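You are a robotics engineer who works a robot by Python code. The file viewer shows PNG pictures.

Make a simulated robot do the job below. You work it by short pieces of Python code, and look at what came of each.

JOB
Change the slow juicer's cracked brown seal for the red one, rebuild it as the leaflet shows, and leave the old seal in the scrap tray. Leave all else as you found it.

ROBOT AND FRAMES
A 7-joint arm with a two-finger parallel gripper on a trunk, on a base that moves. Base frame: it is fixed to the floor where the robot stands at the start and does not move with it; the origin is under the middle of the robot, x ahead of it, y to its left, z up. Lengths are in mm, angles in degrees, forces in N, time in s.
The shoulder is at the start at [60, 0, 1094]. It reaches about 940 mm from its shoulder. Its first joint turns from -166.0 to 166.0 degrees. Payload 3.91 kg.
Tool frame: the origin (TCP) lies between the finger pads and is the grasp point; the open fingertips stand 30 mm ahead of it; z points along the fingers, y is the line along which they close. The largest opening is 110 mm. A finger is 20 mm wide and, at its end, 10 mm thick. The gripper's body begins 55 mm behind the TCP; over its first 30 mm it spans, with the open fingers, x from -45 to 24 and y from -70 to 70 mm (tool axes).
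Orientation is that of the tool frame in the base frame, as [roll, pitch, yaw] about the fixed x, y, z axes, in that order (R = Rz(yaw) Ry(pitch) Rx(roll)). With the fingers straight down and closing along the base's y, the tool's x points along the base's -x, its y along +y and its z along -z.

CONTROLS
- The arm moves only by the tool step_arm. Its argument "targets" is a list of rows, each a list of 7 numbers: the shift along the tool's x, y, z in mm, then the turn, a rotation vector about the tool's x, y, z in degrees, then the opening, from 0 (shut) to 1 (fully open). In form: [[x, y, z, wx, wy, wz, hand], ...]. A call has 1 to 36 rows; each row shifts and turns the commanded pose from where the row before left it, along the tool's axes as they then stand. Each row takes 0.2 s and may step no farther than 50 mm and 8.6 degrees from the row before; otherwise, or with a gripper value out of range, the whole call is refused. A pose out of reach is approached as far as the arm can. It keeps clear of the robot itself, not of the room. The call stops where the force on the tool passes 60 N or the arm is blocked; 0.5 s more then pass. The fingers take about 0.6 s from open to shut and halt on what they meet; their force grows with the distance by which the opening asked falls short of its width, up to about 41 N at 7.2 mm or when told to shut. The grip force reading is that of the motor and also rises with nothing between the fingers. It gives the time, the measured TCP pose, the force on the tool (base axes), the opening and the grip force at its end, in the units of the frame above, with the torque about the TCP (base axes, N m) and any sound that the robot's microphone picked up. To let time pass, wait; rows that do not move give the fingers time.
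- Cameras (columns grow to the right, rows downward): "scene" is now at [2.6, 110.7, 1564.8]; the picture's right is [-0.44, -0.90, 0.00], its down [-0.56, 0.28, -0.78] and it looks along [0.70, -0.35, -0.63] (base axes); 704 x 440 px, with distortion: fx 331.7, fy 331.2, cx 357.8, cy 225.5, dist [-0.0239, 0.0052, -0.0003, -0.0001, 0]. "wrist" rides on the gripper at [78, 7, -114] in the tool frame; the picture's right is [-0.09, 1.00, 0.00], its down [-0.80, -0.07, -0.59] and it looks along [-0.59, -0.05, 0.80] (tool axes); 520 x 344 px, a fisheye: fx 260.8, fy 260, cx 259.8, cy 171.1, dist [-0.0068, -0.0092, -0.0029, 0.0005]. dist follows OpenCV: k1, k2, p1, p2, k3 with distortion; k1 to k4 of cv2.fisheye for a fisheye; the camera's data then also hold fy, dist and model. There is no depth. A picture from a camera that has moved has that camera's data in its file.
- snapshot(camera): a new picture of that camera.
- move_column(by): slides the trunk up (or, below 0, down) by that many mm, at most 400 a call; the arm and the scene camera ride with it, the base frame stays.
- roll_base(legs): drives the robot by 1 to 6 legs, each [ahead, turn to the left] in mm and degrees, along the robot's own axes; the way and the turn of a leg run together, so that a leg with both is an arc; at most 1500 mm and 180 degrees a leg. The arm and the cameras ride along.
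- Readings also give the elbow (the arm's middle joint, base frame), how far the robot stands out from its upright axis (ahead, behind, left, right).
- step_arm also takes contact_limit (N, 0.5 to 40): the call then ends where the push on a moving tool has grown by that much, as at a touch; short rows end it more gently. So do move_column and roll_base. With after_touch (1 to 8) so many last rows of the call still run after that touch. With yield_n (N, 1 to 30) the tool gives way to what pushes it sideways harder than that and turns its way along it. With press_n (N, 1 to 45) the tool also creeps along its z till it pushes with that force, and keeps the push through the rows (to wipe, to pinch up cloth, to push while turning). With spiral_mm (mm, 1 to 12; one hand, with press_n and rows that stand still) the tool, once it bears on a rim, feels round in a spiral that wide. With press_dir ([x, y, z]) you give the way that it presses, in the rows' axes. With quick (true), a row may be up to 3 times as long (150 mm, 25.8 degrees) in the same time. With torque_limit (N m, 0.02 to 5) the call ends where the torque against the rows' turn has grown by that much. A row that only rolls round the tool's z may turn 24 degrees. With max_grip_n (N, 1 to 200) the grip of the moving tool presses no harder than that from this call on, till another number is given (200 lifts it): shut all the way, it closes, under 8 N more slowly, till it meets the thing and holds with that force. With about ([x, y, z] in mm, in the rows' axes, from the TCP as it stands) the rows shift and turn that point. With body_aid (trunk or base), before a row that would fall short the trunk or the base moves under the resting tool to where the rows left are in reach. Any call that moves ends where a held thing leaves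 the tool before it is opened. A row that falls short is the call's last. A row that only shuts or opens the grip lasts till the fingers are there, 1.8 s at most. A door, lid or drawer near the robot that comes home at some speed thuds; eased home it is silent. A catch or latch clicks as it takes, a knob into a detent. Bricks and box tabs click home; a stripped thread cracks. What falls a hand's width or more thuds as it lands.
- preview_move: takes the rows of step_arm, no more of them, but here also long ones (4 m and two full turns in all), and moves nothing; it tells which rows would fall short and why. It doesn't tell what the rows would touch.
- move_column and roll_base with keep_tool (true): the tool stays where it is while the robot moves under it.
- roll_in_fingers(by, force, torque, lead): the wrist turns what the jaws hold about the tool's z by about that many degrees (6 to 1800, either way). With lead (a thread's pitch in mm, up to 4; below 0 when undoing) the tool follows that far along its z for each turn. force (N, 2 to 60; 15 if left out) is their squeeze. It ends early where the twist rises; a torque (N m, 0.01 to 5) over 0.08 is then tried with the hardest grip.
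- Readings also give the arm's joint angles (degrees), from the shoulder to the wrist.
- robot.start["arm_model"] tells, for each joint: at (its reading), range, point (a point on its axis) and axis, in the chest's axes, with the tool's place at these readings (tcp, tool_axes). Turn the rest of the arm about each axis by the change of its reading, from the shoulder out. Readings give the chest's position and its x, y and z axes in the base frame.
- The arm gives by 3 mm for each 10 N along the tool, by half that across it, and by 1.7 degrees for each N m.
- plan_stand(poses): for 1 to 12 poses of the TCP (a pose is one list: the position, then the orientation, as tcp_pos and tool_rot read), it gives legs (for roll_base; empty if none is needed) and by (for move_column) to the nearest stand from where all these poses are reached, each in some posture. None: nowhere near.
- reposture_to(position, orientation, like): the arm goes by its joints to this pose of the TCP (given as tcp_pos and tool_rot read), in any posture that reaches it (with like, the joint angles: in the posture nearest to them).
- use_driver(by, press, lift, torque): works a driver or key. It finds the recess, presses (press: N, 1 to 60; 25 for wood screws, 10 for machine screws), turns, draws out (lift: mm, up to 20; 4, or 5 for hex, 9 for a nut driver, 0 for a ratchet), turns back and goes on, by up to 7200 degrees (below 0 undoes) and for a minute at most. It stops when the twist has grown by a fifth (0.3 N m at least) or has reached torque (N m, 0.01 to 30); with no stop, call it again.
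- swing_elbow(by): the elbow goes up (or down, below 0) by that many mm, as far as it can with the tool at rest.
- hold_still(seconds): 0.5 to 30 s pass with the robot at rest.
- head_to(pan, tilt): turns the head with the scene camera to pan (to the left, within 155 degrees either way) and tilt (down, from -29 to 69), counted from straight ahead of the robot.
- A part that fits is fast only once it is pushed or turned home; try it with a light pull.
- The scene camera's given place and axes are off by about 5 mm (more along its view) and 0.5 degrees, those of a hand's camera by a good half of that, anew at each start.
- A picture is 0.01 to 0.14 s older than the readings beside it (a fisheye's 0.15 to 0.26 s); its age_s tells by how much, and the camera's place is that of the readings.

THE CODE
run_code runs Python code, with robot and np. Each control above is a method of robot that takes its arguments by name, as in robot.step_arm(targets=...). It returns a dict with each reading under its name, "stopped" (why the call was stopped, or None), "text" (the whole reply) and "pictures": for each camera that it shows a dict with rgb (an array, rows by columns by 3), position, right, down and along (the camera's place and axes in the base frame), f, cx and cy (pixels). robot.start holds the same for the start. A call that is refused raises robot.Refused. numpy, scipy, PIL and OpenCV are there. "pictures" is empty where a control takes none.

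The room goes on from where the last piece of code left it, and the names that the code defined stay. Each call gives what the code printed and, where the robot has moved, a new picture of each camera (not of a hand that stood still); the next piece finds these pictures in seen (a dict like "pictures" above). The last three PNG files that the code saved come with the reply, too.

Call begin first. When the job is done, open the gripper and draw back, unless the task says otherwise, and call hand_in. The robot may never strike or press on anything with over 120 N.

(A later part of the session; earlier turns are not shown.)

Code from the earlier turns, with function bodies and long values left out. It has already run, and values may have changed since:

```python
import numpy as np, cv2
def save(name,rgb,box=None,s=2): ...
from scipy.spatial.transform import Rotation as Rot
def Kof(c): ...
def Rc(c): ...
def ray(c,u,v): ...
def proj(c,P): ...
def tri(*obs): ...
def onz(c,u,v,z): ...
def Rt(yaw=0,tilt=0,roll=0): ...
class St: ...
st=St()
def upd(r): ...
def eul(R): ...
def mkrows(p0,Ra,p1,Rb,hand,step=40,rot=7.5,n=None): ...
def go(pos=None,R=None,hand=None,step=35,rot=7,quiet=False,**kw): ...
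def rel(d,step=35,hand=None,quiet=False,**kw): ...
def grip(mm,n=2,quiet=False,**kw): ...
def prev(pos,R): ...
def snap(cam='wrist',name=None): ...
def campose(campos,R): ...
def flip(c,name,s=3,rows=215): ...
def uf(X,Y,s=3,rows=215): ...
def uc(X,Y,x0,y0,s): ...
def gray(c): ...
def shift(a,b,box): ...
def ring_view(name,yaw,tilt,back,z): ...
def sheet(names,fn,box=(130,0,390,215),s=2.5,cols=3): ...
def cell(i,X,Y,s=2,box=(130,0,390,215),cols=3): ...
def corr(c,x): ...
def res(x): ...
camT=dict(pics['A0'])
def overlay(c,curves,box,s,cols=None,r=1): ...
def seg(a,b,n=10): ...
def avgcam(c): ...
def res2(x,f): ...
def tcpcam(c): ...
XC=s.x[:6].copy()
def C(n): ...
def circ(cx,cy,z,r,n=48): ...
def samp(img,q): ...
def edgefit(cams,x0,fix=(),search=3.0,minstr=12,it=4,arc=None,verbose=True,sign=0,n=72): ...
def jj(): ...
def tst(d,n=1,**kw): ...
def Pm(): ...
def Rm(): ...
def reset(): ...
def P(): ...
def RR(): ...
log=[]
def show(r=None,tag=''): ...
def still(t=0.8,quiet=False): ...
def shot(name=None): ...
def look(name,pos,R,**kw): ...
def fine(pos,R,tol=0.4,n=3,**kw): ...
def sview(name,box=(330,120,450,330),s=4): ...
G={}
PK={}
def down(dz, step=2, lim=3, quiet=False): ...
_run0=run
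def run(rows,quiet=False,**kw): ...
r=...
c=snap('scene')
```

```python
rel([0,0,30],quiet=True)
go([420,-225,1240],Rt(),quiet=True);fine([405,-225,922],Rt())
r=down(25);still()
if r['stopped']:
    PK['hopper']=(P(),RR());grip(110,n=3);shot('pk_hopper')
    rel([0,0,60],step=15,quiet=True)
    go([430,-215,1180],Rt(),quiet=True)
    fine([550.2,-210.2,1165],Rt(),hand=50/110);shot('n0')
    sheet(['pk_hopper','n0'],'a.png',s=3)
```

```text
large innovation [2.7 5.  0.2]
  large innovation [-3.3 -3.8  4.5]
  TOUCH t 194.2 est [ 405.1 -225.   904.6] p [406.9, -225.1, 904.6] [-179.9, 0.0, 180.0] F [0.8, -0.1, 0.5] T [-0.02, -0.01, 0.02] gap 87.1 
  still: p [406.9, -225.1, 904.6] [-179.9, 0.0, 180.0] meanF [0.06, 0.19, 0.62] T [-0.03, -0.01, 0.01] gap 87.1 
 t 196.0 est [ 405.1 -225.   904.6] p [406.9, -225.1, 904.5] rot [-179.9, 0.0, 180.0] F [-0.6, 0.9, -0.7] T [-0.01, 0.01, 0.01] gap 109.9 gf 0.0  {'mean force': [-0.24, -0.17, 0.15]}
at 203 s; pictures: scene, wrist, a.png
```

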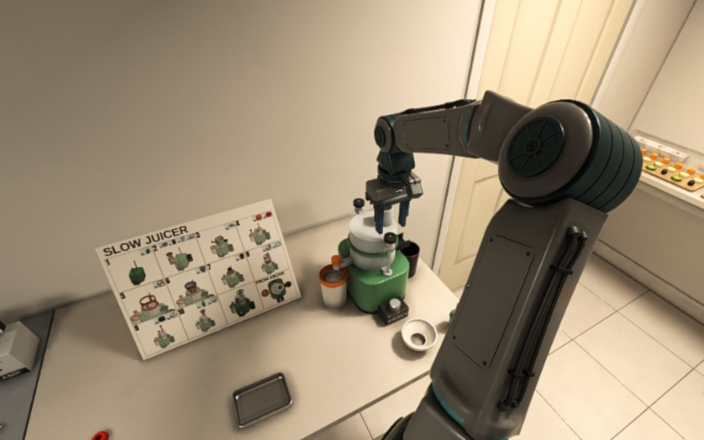

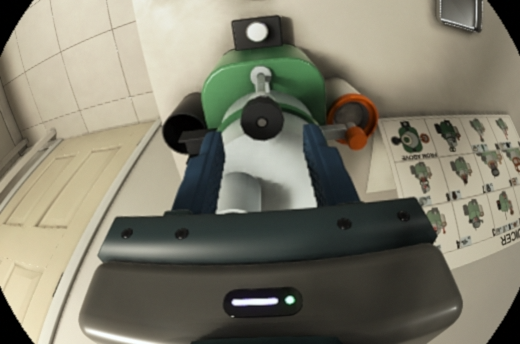

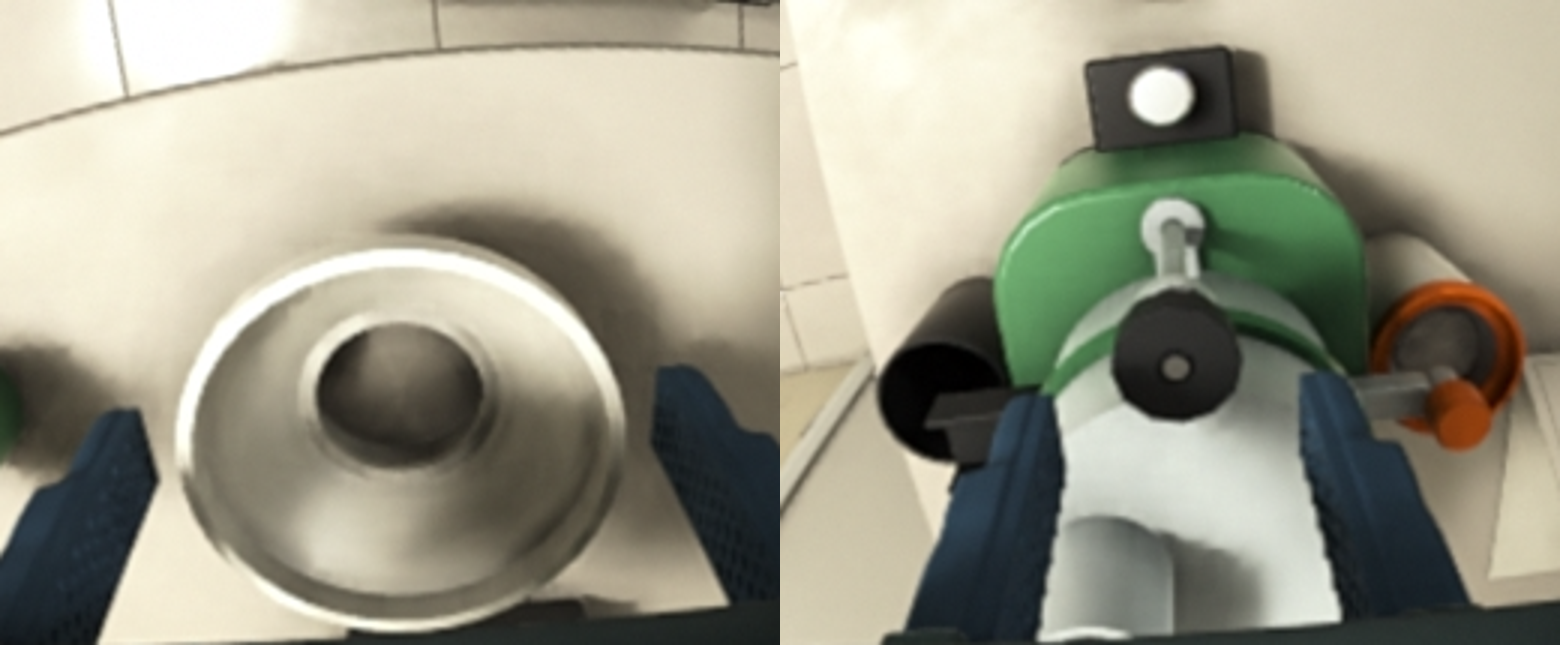

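```python
_step=robot.step_arm
def _run0(rows,quiet=False,**kw):
    for i in range(0,len(rows),36):
        ch=rows[i:i+36]
        r=upd(robot.step_arm(targets=ch,**kw))
        short=[k for k in r if 'reach' in k or 'short' in k]
        st.hand=ch[-1][6]
        if r['stopped'] or short or any(k in kw for k in ('press_n','yield_n','about')):
            Rk=st.R.copy();norot=np.abs(np.array(ch)[:,3:6]).sum()<0.01 and 'yield_n' not in kw
            reset()
            if norot: st.R=Rk
            break
        dist=0;rot=0
        for w in ch:
            st.p=st.p+st.R@np.array(w[:3]);st.R=st.R@Rot.from_rotvec(w[3:6],degrees=True).as_matrix()
            dist+=np.linalg.norm(w[:3]);rot+=np.linalg.norm(w[3:6])
        st.vp+=(0.003*dist)**2+(0.005*rot)**2+0.005;st.vr+=(0.002*rot)**2+(0.0002*dist)**2+1e-4
        if dist>50 and 'contact_limit' not in kw: upd(robot.hold_still(seconds=0.6))
        if (dist>0.8 or rot>0.5) and np.linalg.norm(r['force'])<3.5:
            e=Pm()-st.p
            if np.linalg.norm(e)>4: st.vp+=e@e/8; print('  large innovation',e.round(1))
            k=st.vp/(st.vp+0.7);st.p=st.p+k*e;st.vp*=1-k
            er=Rot.from_matrix(st.R.T@Rm()).as_rotvec(degrees=True)
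            if np.linalg.norm(er)>1: st.vr+=er@er; print('  large rot innovation',er.round(1))
            k=st.vr/(st.vr+0.04);st.R=st.R@Rot.from_rotvec(k*er,degrees=True).as_matrix();st.vr*=1-k
    log.append((r['time_s'],st.p.copy(),r['tcp_pos'],r['force'],r['finger_gap']))
    if not quiet or r['stopped'] or short or any('sound' in k or 'heard' in k for k in r): show(r)
    if short: print(r['joint angles']); raise RuntimeError('fell short')
    return r
N1=np.array([550.2,-210.2]);N2=np.array([712.8,-207.0])
def intool(c): 
    c2=corr(camT,XC);c2['rgb']=c['rgb'];return c2
fine([*N1,1127.5],Rt(),step=8,contact_limit=5);c=shot('n1')
print(edgefit([C('n1')],[*N1,1109.5,15.7],fix=(2,),sign=1,arc=(-1,0.1),search=2))
grip(0,n=5,max_grip_n=30);still()
for i in range(6):
    r=run([[0,0,0,0,0,-3,0]],quiet=True);F=still(0.5)
shot('n2');sheet(['n1','n2'],'a.png',box=(200,80,330,210),s=6)
```

```text
[ 549.04 -210.19 1109.5    15.45] n 38 med 0.24
[ 549.04 -210.19 1109.5    15.45]
 t 207.9 est [ 550.2 -210.2 1127.5] p [551.0, -209.7, 1127.3] rot [-179.9, -0.2, 179.9] F [0.8, -0.2, -0.3] T [0.04, 0.04, 0.04] gap 31.3 gf 24.8  {'mean force': [-0.07, 0.22, 0.07]}
  still: p [551.0, -209.7, 1127.3] [-179.9, -0.2, 179.9] meanF [0.08, -0.1, 0.27] T [-0.03, -0.1, 0.01] gap 31.3 
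  still: p [551.0, -209.6, 1127.3] [-179.8, -0.3, -176.9] meanF [-0.31, 0.27, 0.54] T [0.08, -0.04, -0.05] gap 31.3 
  still: p [551.0, -209.6, 1127.3] [-180.0, -0.1, -174.1] meanF [0.83, 2.07, 0.27] T [0.01, -0.02, -0.02] gap 31.3 
  still: p [550.9, -209.5, 1127.3] [-179.9, -0.1, -171.3] meanF [1.83, 3.36, 0.59] T [0.02, -0.03, -0.04] gap 31.3 
  still: p [550.9, -209.4, 1127.3] [-180.0, -0.2, -168.3] meanF [-0.74, 3.65, 0.2] T [-0.02, 0.04, -0.05] gap 31.3 
  still: p [550.9, -209.4, 1127.3] [-179.9, -0.2, -165.4] meanF [-0.93, 4.2, 0.42] T [-0.02, -0.05, -0.06] gap 31.3 
  still: p [550.9, -209.3, 1127.3] [-179.8, -0.1, -162.4] meanF [-1.33, 4.08, -2.35] T [-0.06, -0.01, -0.05] gap 31.3
at 215 s; pictures: scene, wrist, a.png
```

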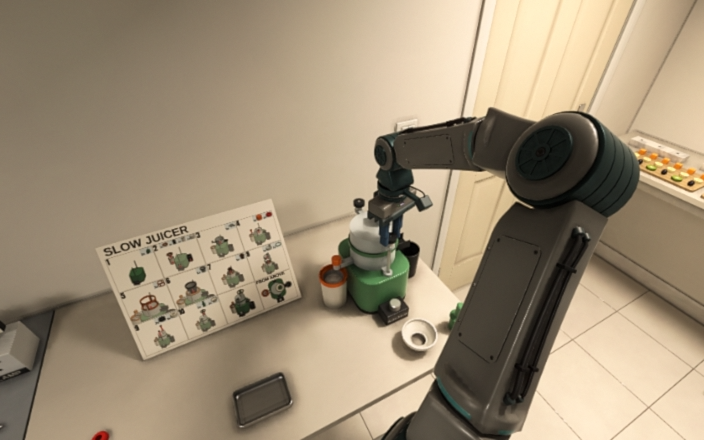

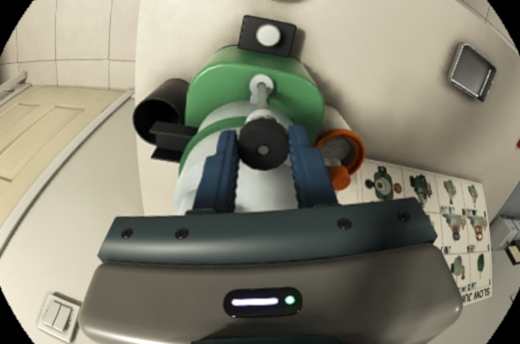

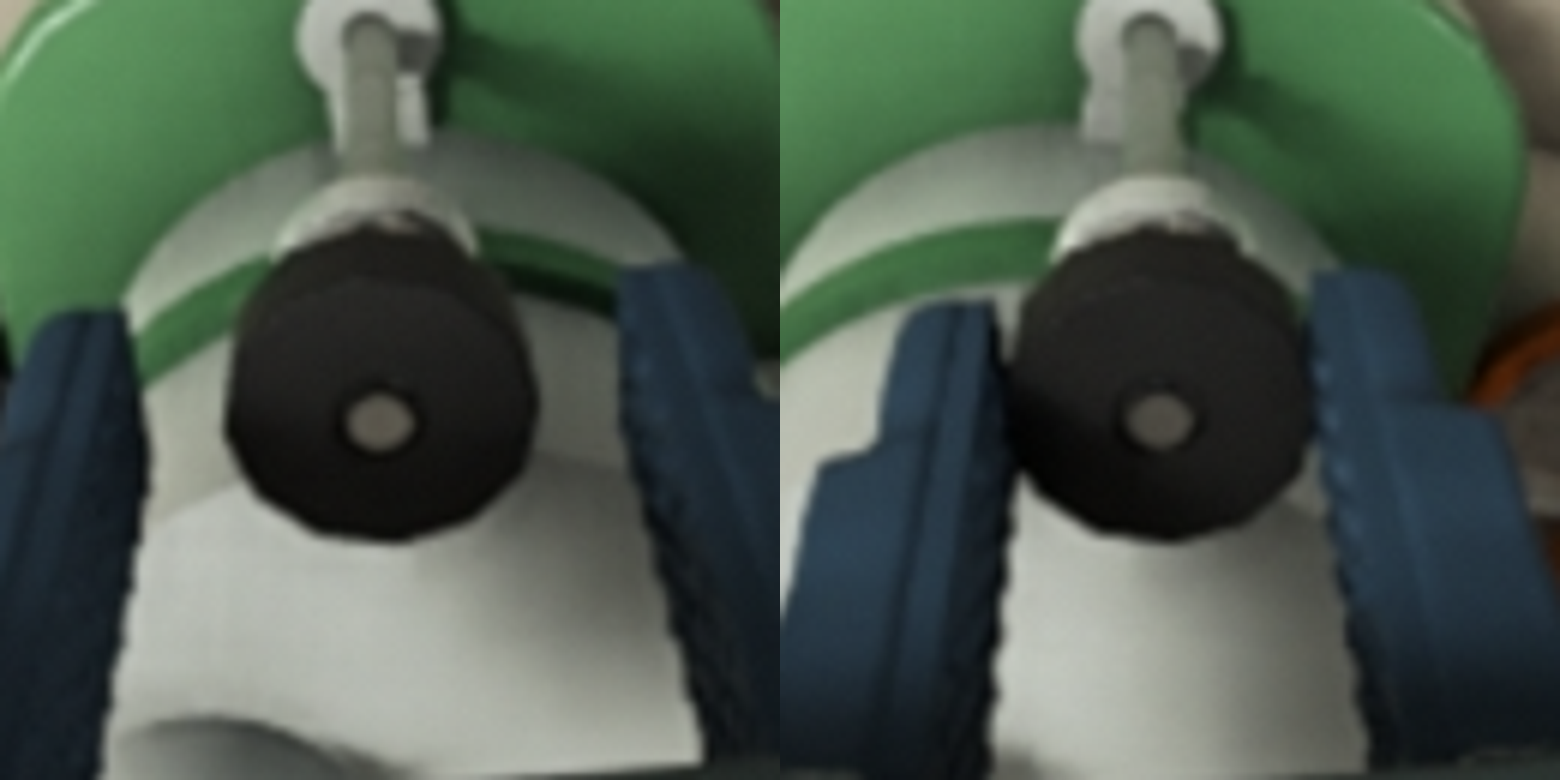

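```python
grip(42,n=2,quiet=True);fine([549.8,-210.0,1127.5],Rt())
r=upd(robot.roll_in_fingers(by=-360,force=15,lead=-1.5));print(r['text']);reset()
st.hand=r['finger_gap']/110
c=shot('n3');sheet(['n1','n3'],'a.png',box=(200,80,330,210),s=6)
```

```text
time_s: 239.8
tcp_pos: [549.6, -209.3, 1127.3]
tool_rot: [179.6, 0.0, 0.6]
force: [-0.1, 0.5, -0.3]
mean force: [0.01, 0.11, 0.06]
wrist_torque: [0.02, 0.03, 0.01]
finger_gap: 47.4
finger_force: 0.1
joint angles: [77.4, 49.5, 80.8, 102.7, -51.4, 74.9, -164.1]
elbow: [212.1, -278.0, 1403.3]
trunk travel left (down, up): [-605.0, 5.0]
robot x, y, heading: [53.9, 2.7, 0.0]
stands out: [602.0, 250.0, 258.0, 358.0]
chest position: [50.3, 0.9, 1159.6]
chest axes: [[1.0, -0.0002, 0.0], [0.0002, 1.0, 0.0001], [0.0, -0.0001, 1.0]]
head pan, tilt: [-26.4, 39.1]
fingers rolled: -360.0
strokes: 3
at 240 s; pictures: scene, wrist, a.png
```

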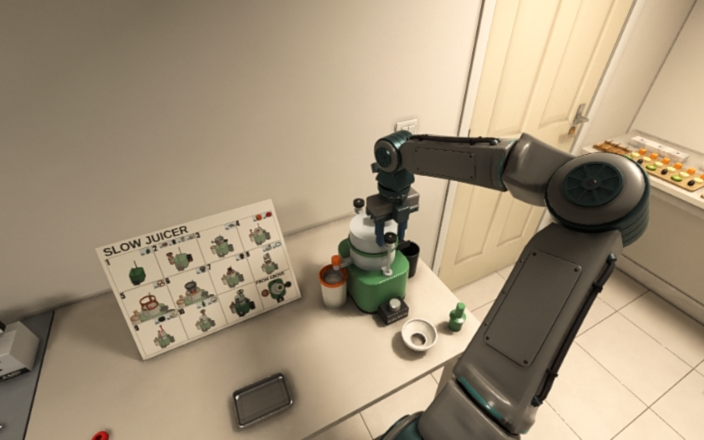

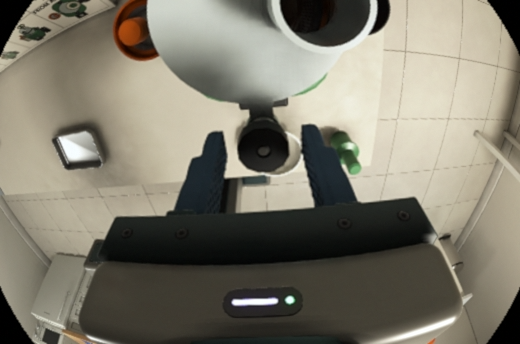

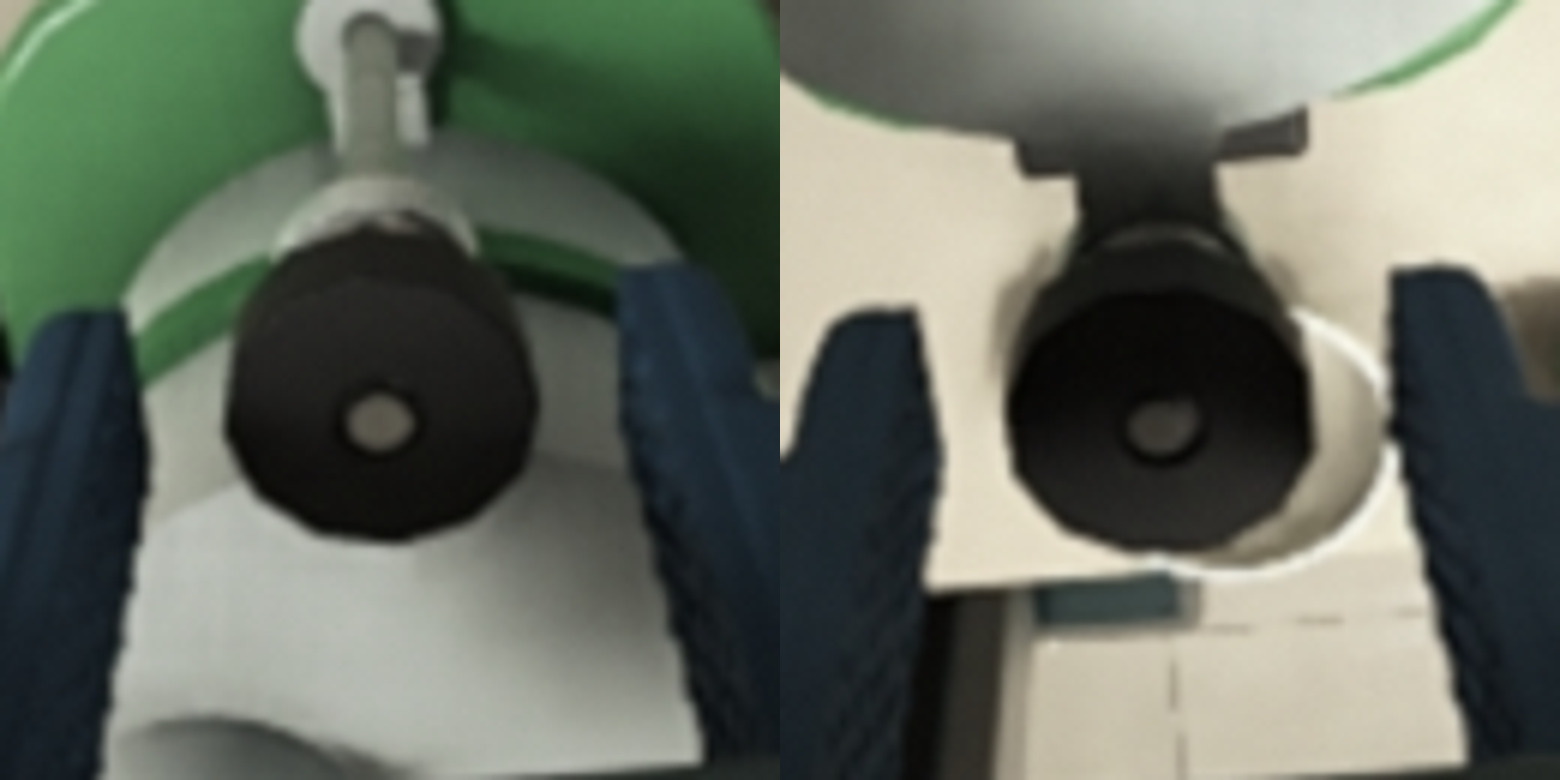

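```python
def yawof(R): return (eul(R)[2]+360)%360-180
def turn(deg,**kw):
    n=int(np.ceil(abs(deg)/15));return run([[0,0,0,0,0,-deg/n,st.hand]]*n,quiet=True,**kw)
turn(-180);fine([549.8,-210.0,1128.5],Rt());jj()
r=upd(robot.roll_in_fingers(by=-1080,force=15,lead=-1.5));reset();show();jj()
st.hand=r['finger_gap']/110
c=shot('n4');sheet(['n3','n4'],'a.png',box=(200,80,330,210),s=6)
```

```text
J [57.0, 26.9, 41.0, 102.2, -20.2, 58.7, -8.4] elbow [242.6, -150.3, 1483.6] trunk [-605.0, 5.0]
 t 308.4 est [ 549.7 -210.2 1131.8] p [549.7, -210.2, 1131.8] rot [179.8, 0.2, 0.6] F [0.1, -0.2, -0.6] T [0.0, -0.03, 0.0] gap 47.4 gf 0.0  {'mean force': [-0.27, 0.01, -0.1], 'fingers rolled': -900.0, 'strokes': 6}
J [73.2, 39.3, 68.6, 102.1, -40.0, 67.5, -172.6] elbow [216.2, -230.8, 1444.2] trunk [-606.0, 4.0]
at 309 s; pictures: scene, wrist, a.png
```

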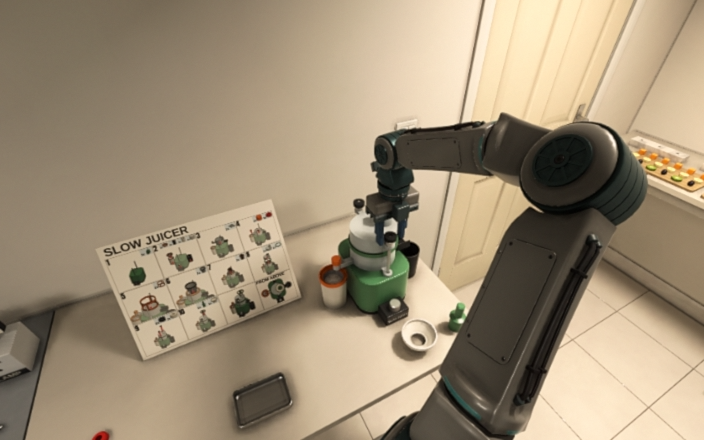

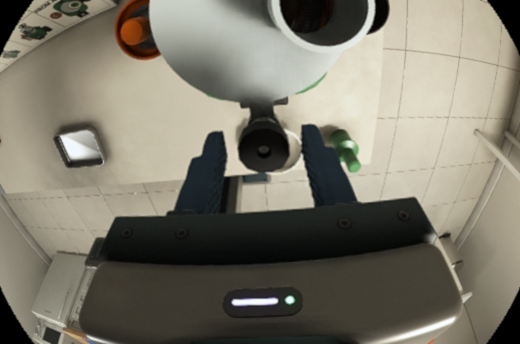

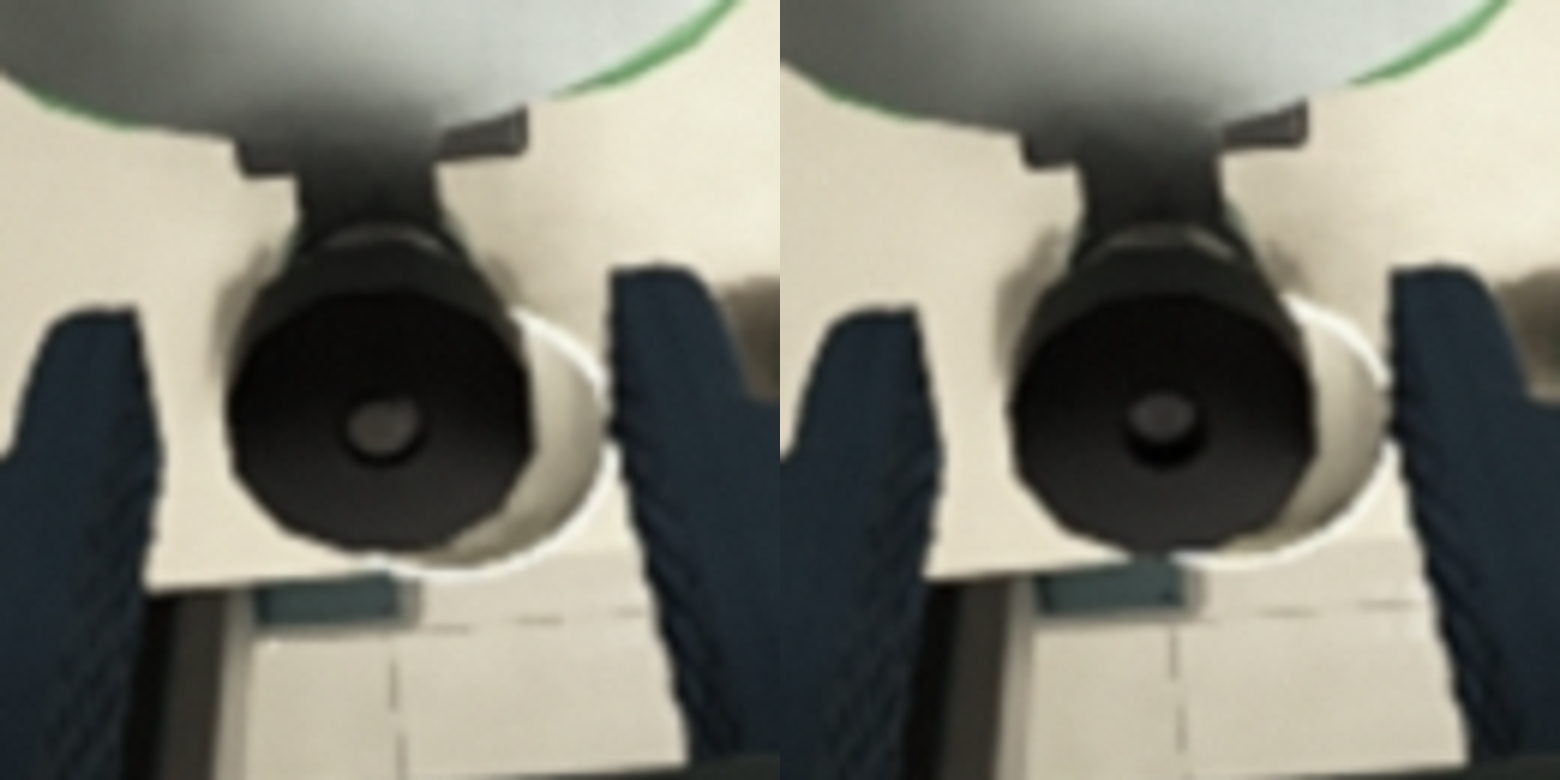

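```python
tot1=360+18+900
def undo(N,by=-900,lead=-1.25):
    y=yawof(RR())
    j7=st.r['joint angles'][6]
    if abs(y)>1: turn(-(y%360) if j7<-20 else -y)
    z=P()[2];fine([*N,z],Rt())
    r=upd(robot.roll_in_fingers(by=by,force=15,lead=lead));reset();show();jj()
    st.hand=r['finger_gap']/110 if r['finger_gap']>36 else 0
    return r
for i in range(2):
    r=undo([549.8,-210.0]);tot1-=r['fingers rolled']
    c=shot('n%d'%(5+i))
    if st.hand==0 or r['stopped']: break
print(tot1/360)
sheet(['n4','n5',c['rgb']],'a.png',box=(220,90,310,190),s=5.5)
```

```text
t 334.9 est [ 549.8 -209.5 1138.9] p [549.8, -209.5, 1138.9] rot [179.9, 0.1, -0.1] F [0.2, -0.9, -0.5] T [-0.01, -0.02, 0.02] gap 30.7 gf 12.3 STOP:it has come off its thread and is still held {'fingers rolled': -360.0, 'strokes': 3}
J [75.3, 42.0, 73.5, 101.7, -43.1, 70.4, -169.5] elbow [214.8, -245.4, 1434.7] trunk [-604.0, 6.0]
4.55
at 335 s; pictures: scene, wrist, a.png
```

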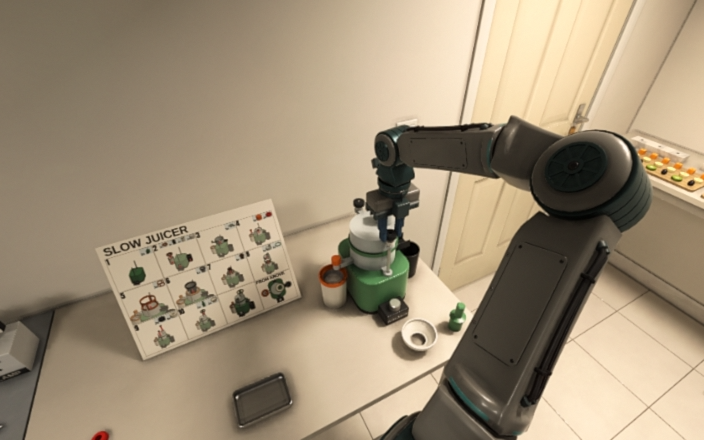

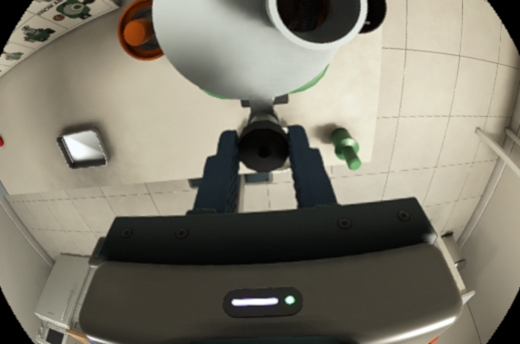

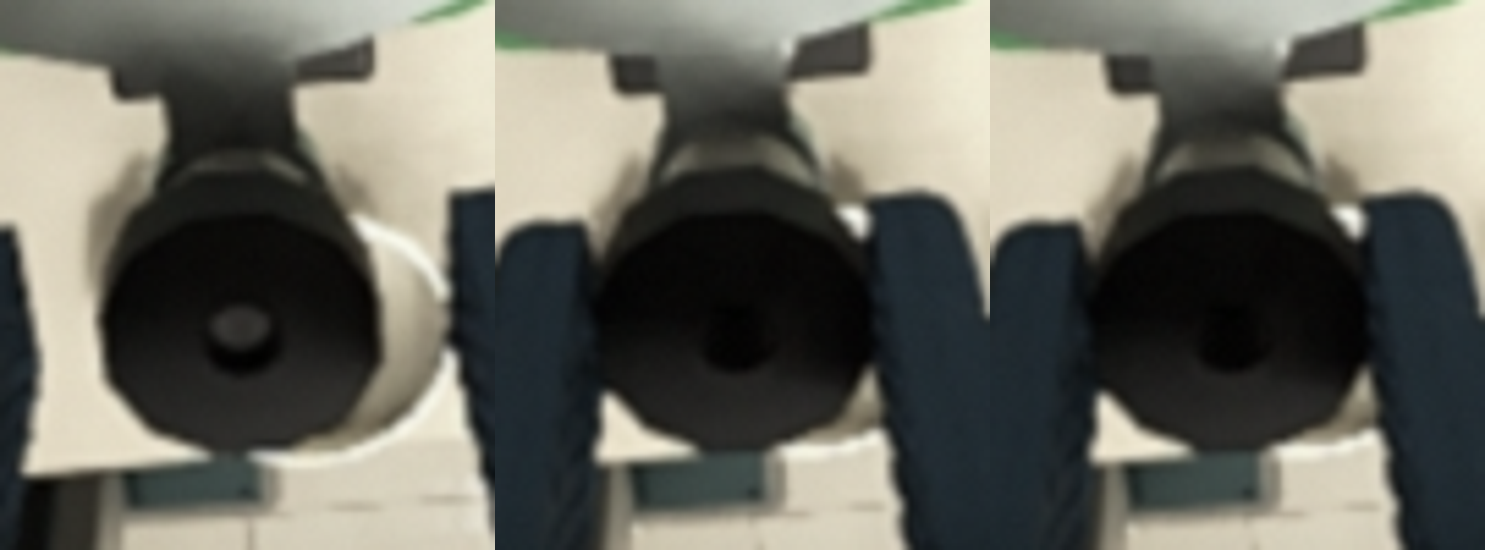

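```python
r=rel([0,0,25],step=3,contact_limit=6);G['nut1']=(P(),RR())
grip(0,n=2,max_grip_n=20,quiet=True)
rel([0,0,20],quiet=True);turn(-180)
shot('n7')
go([400,-125,1170],Rt(),quiet=True);fine([390,-120,895],Rt());jj();shot('n8')
r=down(22,step=1.5);still()
sheet(['n7','n8'],'a.png',box=(200,80,330,210),s=6)
```

```text
t 337.5 est [ 549.5 -209.5 1163.6] p [549.2, -209.5, 1163.3] rot [179.9, 0.0, -0.1] F [0.0, 0.1, 0.7] T [-0.03, 0.03, 0.02] gap 30.0 gf 27.1  
J [28.3, 35.4, 5.4, 141.9, -47.6, 4.3, 23.5] elbow [332.8, -115.7, 1446.3] trunk [-604.0, 6.0]
  TOUCH t 349.9 est [ 390.  -120.   882.9] p [391.8, -118.5, 882.9] [-179.9, -0.1, -179.9] F [0.8, -0.1, 0.2] T [0.05, 0.01, -0.01] gap 30.3 
  still: p [391.7, -118.5, 882.9] [-179.9, -0.1, -179.9] meanF [0.19, 0.2, 0.39] T [0.0, 0.01, 0.0] gap 30.3
at 351 s; pictures: scene, wrist, a.png
```

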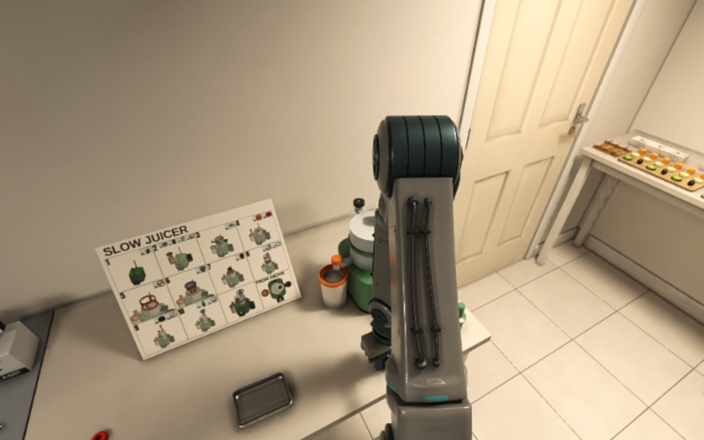

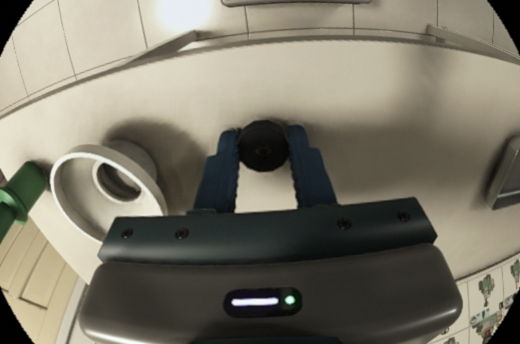

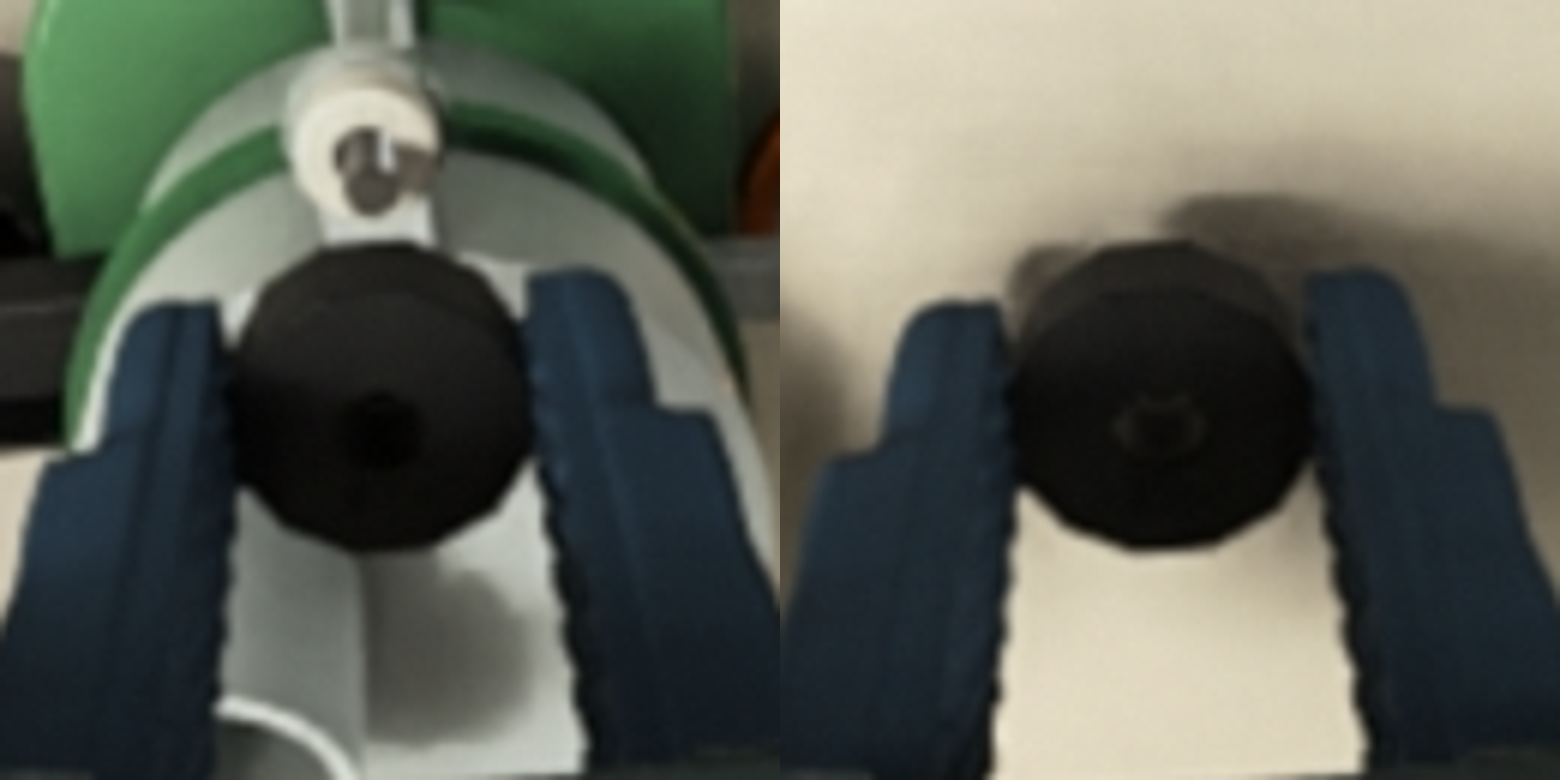

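```python
PK['nut1']=(P(),RR());grip(48,n=3,quiet=True);shot('pk_nut1')
rel([0,0,40],step=10,quiet=True)
go([420,-140,1210],Rt(),quiet=True);jj()
fine([*N2,1200],Rt());jj()
fine([*N2,1150],Rt(),step=15,contact_limit=5);shot('m0')
fine([*N2,1127.5],Rt(),step=8,contact_limit=5);c=shot('m1')
print(edgefit([C('m1')],[*N2,1109.5,15.7],fix=(2,),sign=1,arc=(-1,0.1),search=2))
grip(0,n=5,max_grip_n=30);still();jj()
sheet(['n1','m1'],'a.png',box=(200,80,330,210),s=6)
```

```text
J [75.6, -6.5, 47.5, 121.5, 5.4, 63.0, -30.9] elbow [133.6, 24.1, 1540.7] trunk [-604.0, 6.0]
J [37.2, 47.3, 41.0, 55.2, -29.0, 86.0, -4.6] elbow [364.4, -161.0, 1397.1] trunk [-604.0, 6.0]
[ 714.11 -205.89 1109.5    15.35] n 38 med 0.23
[ 714.11 -205.89 1109.5    15.35]
 t 366.8 est [ 712.7 -206.9 1127.8] p [712.4, -206.3, 1128.6] rot [179.9, 0.0, 179.8] F [0.1, 2.2, -0.7] T [0.03, -0.04, -0.04] gap 31.2 gf 27.7  {'mean force': [-0.01, 1.46, 0.22]}
  still: p [712.4, -206.3, 1128.6] [179.9, 0.0, 179.8] meanF [0.15, 2.69, -0.17] T [-0.01, 0.0, -0.01] gap 31.2 
J [39.2, 49.9, 41.0, 63.8, -31.0, 76.5, -1.8] elbow [365.8, -176.0, 1382.9] trunk [-604.0, 6.0]
at 368 s; pictures: scene, wrist, a.png
```

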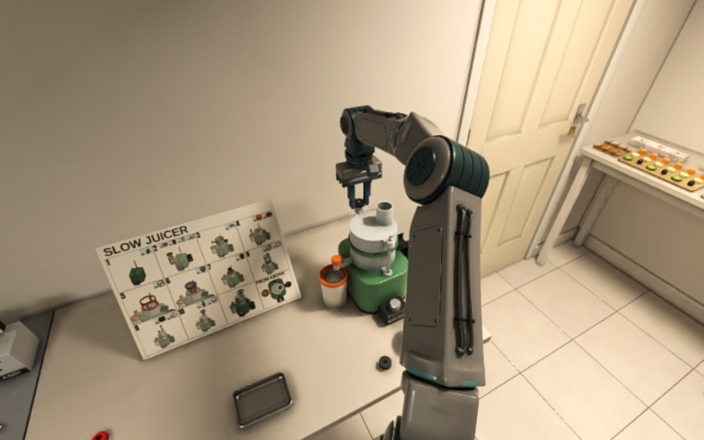

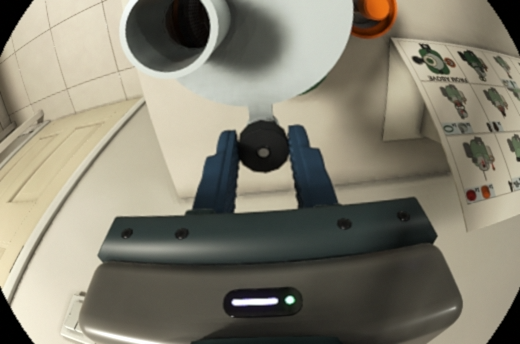

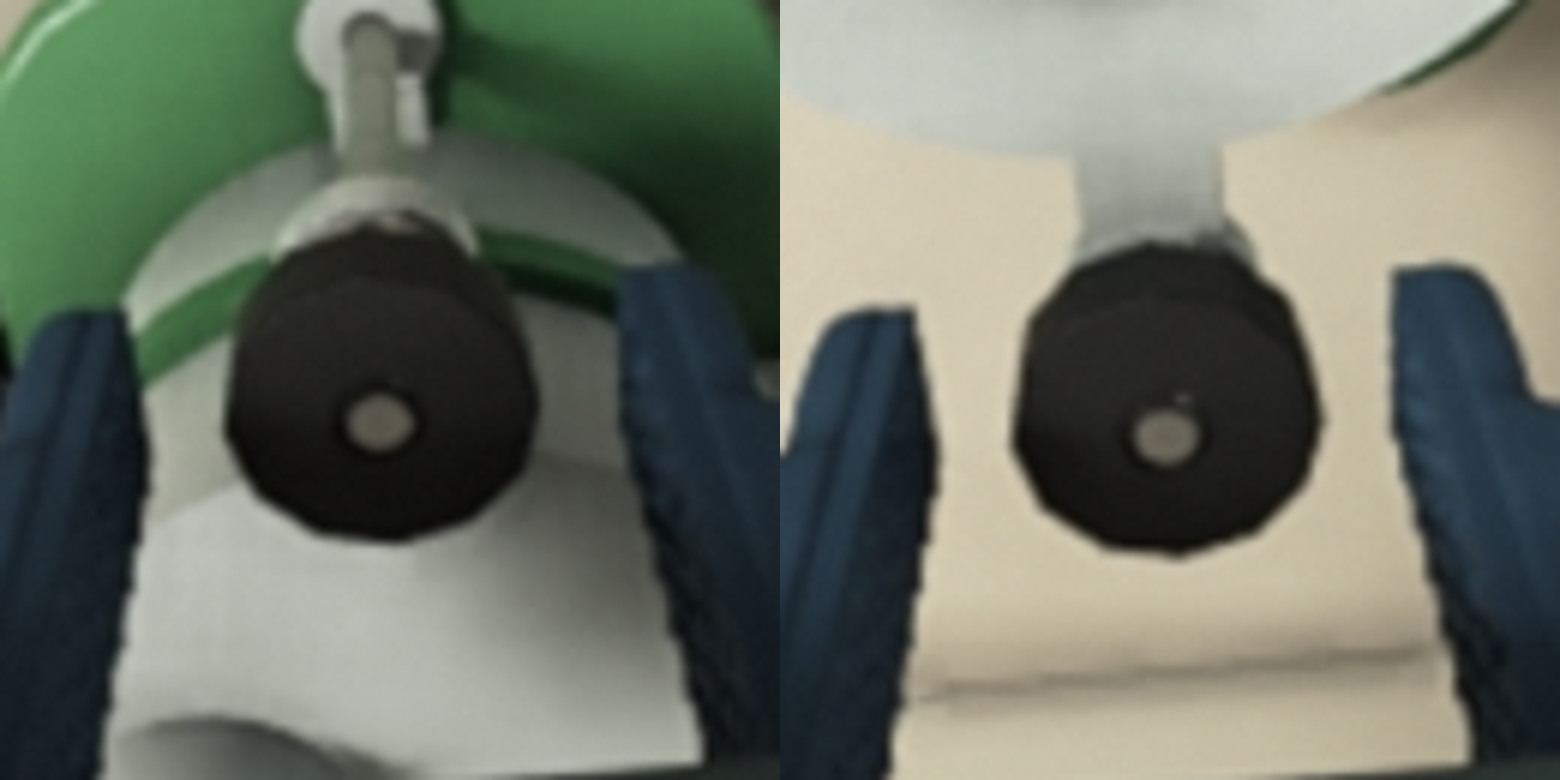

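```python
grip(44,n=2,quiet=True);turn(90);fine([713.2,-206.5,1127.5],Rt(90));shot('m2')
grip(0,n=6,quiet=True);F=still()
for i in range(4):
    r=run([[0,0,0,0,0,-3,0]],quiet=True);F=still(0.5)
grip(44,n=2,quiet=True)
sheet(['m1','m2'],'a.png',box=(200,80,330,210),s=6)
```

```text
still: p [713.9, -206.9, 1126.8] [-180.0, 0.0, -90.1] meanF [-0.32, 0.32, 0.19] T [0.02, -0.04, 0.02] gap 30.8 
  still: p [713.9, -206.9, 1126.8] [-180.0, 0.0, -87.3] meanF [-0.1, -0.15, 2.43] T [0.0, 0.01, -0.01] gap 30.8 
  still: p [713.8, -206.9, 1126.8] [-179.9, -0.1, -84.3] meanF [0.45, 0.09, 2.88] T [0.05, 0.02, -0.03] gap 30.8 
  still: p [713.8, -206.9, 1126.8] [-180.0, -0.1, -81.3] meanF [-0.21, -0.95, 3.04] T [0.01, -0.02, -0.06] gap 30.8 
  still: p [713.8, -206.9, 1126.9] [-179.9, -0.1, -78.4] meanF [-0.78, -1.12, 3.18] T [0.01, -0.01, -0.02] gap 30.8
at 379 s; pictures: scene, wrist, a.png
```

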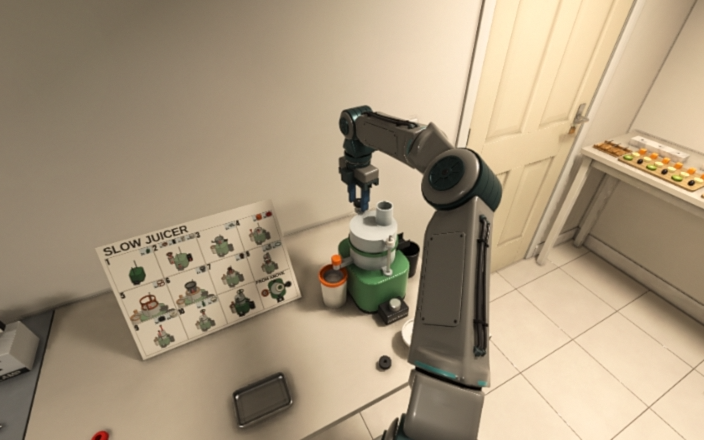

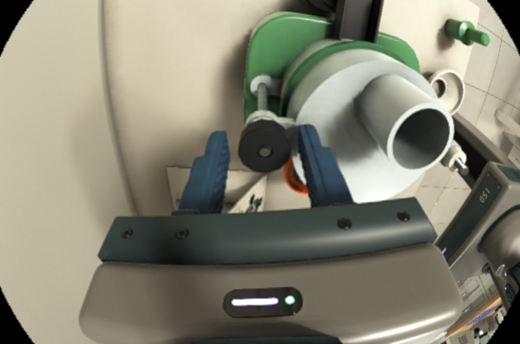

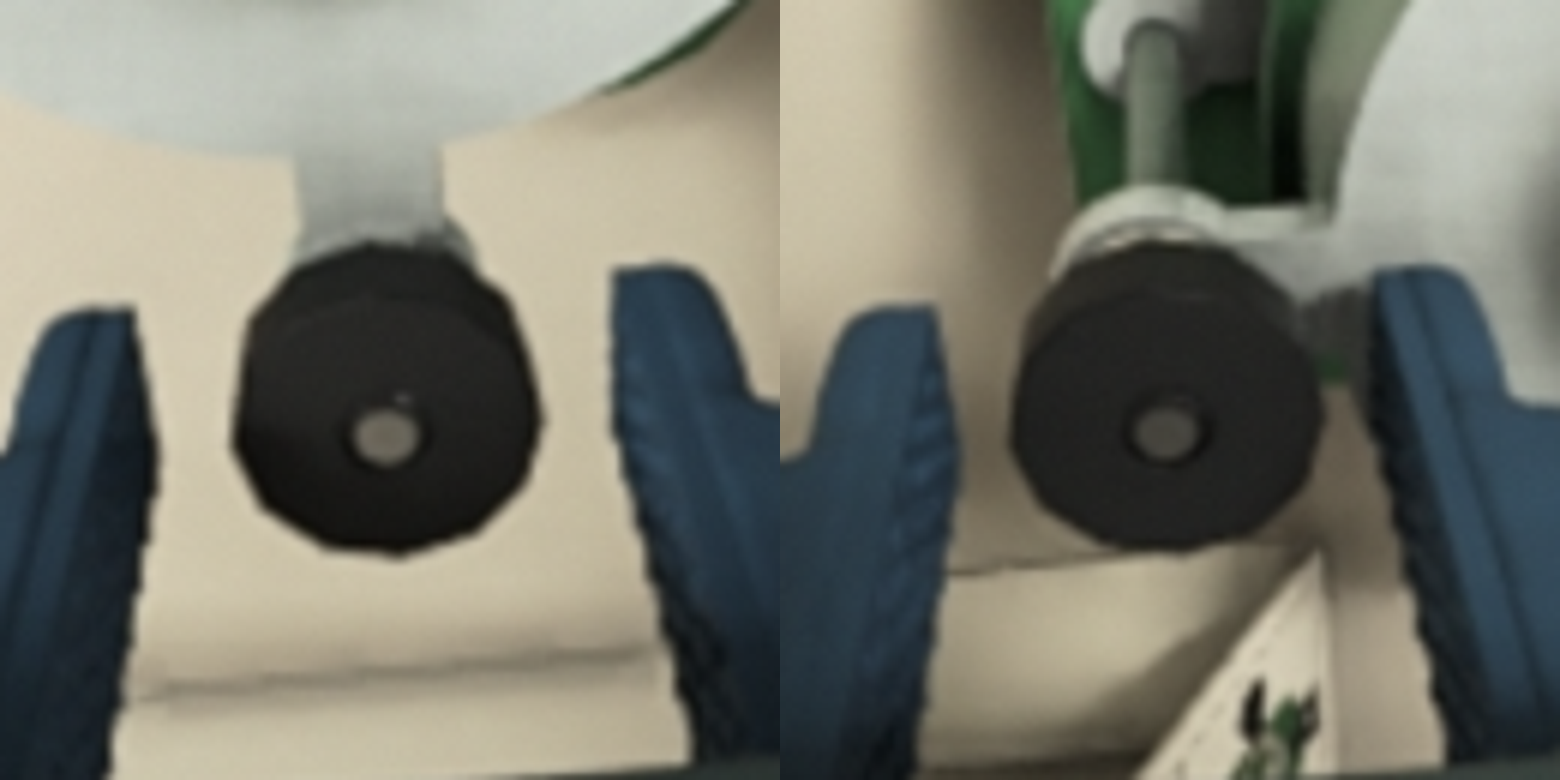

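```python
N2=np.array([713.2,-206.5]);N1=np.array([549.8,-210.0]);tot2=12
for i in range(3):
    r=undo(N2);tot2-=r['fingers rolled']
    c=shot('m%d'%(3+i))
    if st.hand==0 or r['stopped']: break
print(tot2/360)
sheet(['m2',c['rgb']],'a.png',box=(220,90,310,190),s=5.5)
```

```text
t 444.0 est [ 712.8 -207.4 1129.2] p [712.8, -207.4, 1129.2] rot [179.6, -0.2, -19.2] F [-0.6, 0.2, -0.2] T [0.0, 0.03, 0.01] gap 47.5 gf 0.1  {'mean force': [-0.12, -0.1, -0.05], 'fingers rolled': -880.0, 'strokes': 6}
J [38.5, 49.2, 39.8, 63.9, -30.5, 76.4, -163.1] elbow [362.4, -173.7, 1386.8] trunk [-604.0, 6.0]
 t 496.6 est [ 713.  -206.5 1136.2] p [713.0, -206.5, 1136.2] rot [179.6, -0.7, -28.7] F [-0.8, 0.7, -0.3] T [0.02, 0.01, -0.01] gap 31.3 gf 12.2 STOP:it has come off its thread and is still held {'fingers rolled': -690.0, 'strokes': 5}
J [34.6, 46.8, 31.4, 63.5, -23.7, 75.1, -157.0] elbow [368.1, -153.9, 1398.0] trunk [-604.0, 6.0]
4.394444444444445
at 497 s; pictures: scene, wrist, a.png
```

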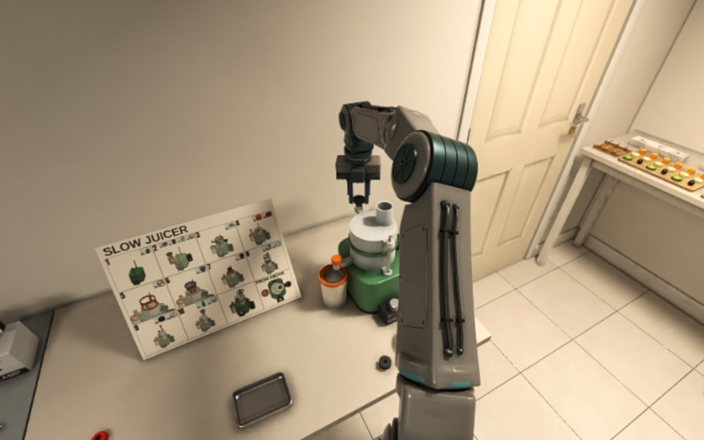

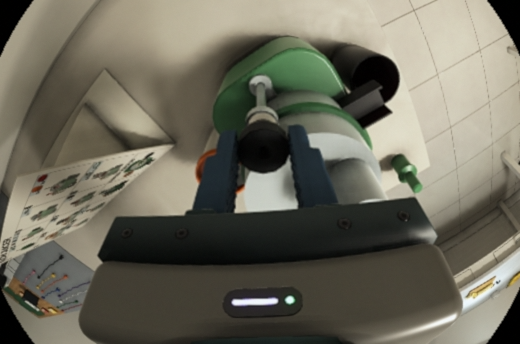

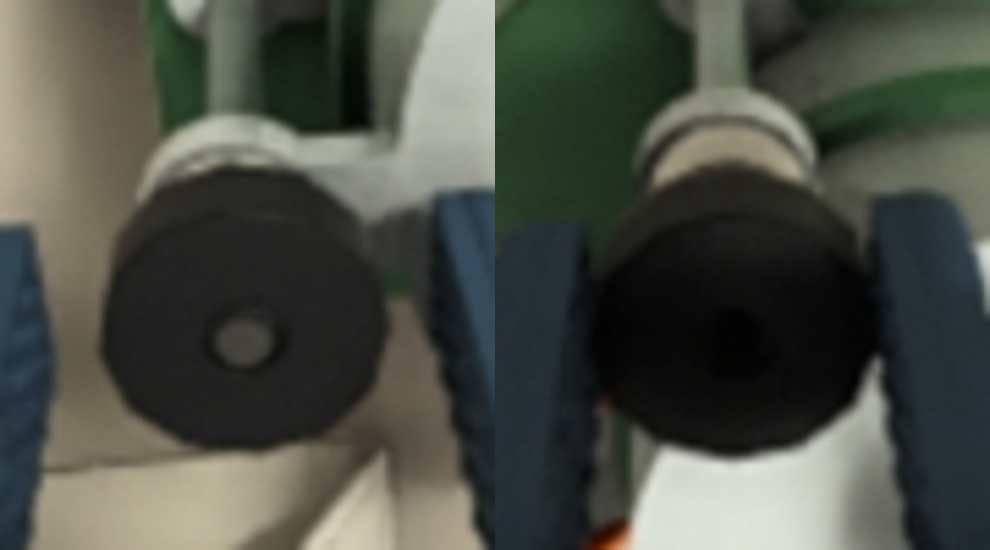

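```python
st.vr=0.2
r=rel([0,0,25],step=3,contact_limit=6);G['nut2']=(P(),RR())
grip(0,n=2,max_grip_n=20,quiet=True)
rel([0,0,40],quiet=True);turn(-yawof(RR()))
go([420,-60,1190],Rt(),quiet=True);fine([400,-50,895],Rt());jj();shot('m8')
r=down(22,step=1.5);still()
assert r['stopped']
PK['nut2']=(P(),RR());grip(48,n=3,quiet=True);shot('pk_nut2')
rel([0,0,40],step=10,quiet=True)
go([420,-140,1170],Rt(),quiet=True);jj()
look('s0',[500,-205,1135],Rt(0,35))
go([520,-205,1170],Rt(),quiet=True)
fine([*N1,1150],Rt(),hand=40/110);shot('s1')
sheet(['pk_nut2','s0','s1'],'a.png',box=(210,70,320,200),s=4.7)
```

```text
t 499.3 est [ 713.3 -206.7 1161.6] p [713.6, -207.0, 1162.2] rot [179.6, -0.7, -28.7] F [0.4, 0.0, 0.0] T [-0.01, 0.01, -0.01] gap 30.4 gf 27.6  
J [10.0, 35.0, 0.2, 143.9, -5.3, 1.2, -4.4] elbow [356.1, -43.5, 1448.8] trunk [-604.0, 6.0]
  TOUCH t 513.5 est [400.2 -49.7 882.1] p [400.3, -49.9, 882.1] [180.0, -0.1, 179.8] F [-0.4, -0.2, -0.1] T [0.01, 0.04, 0.0] gap 30.9 
  still: p [400.3, -49.9, 882.1] [180.0, -0.1, 179.8] meanF [-0.06, 0.13, 0.58] T [0.02, 0.01, 0.0] gap 30.9 
J [27.2, -1.4, 2.8, 125.8, 0.1, 55.5, -24.5] elbow [134.0, -11.2, 1539.9] trunk [-604.0, 6.0]
at 525 s; pictures: scene, wrist, a.png
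```

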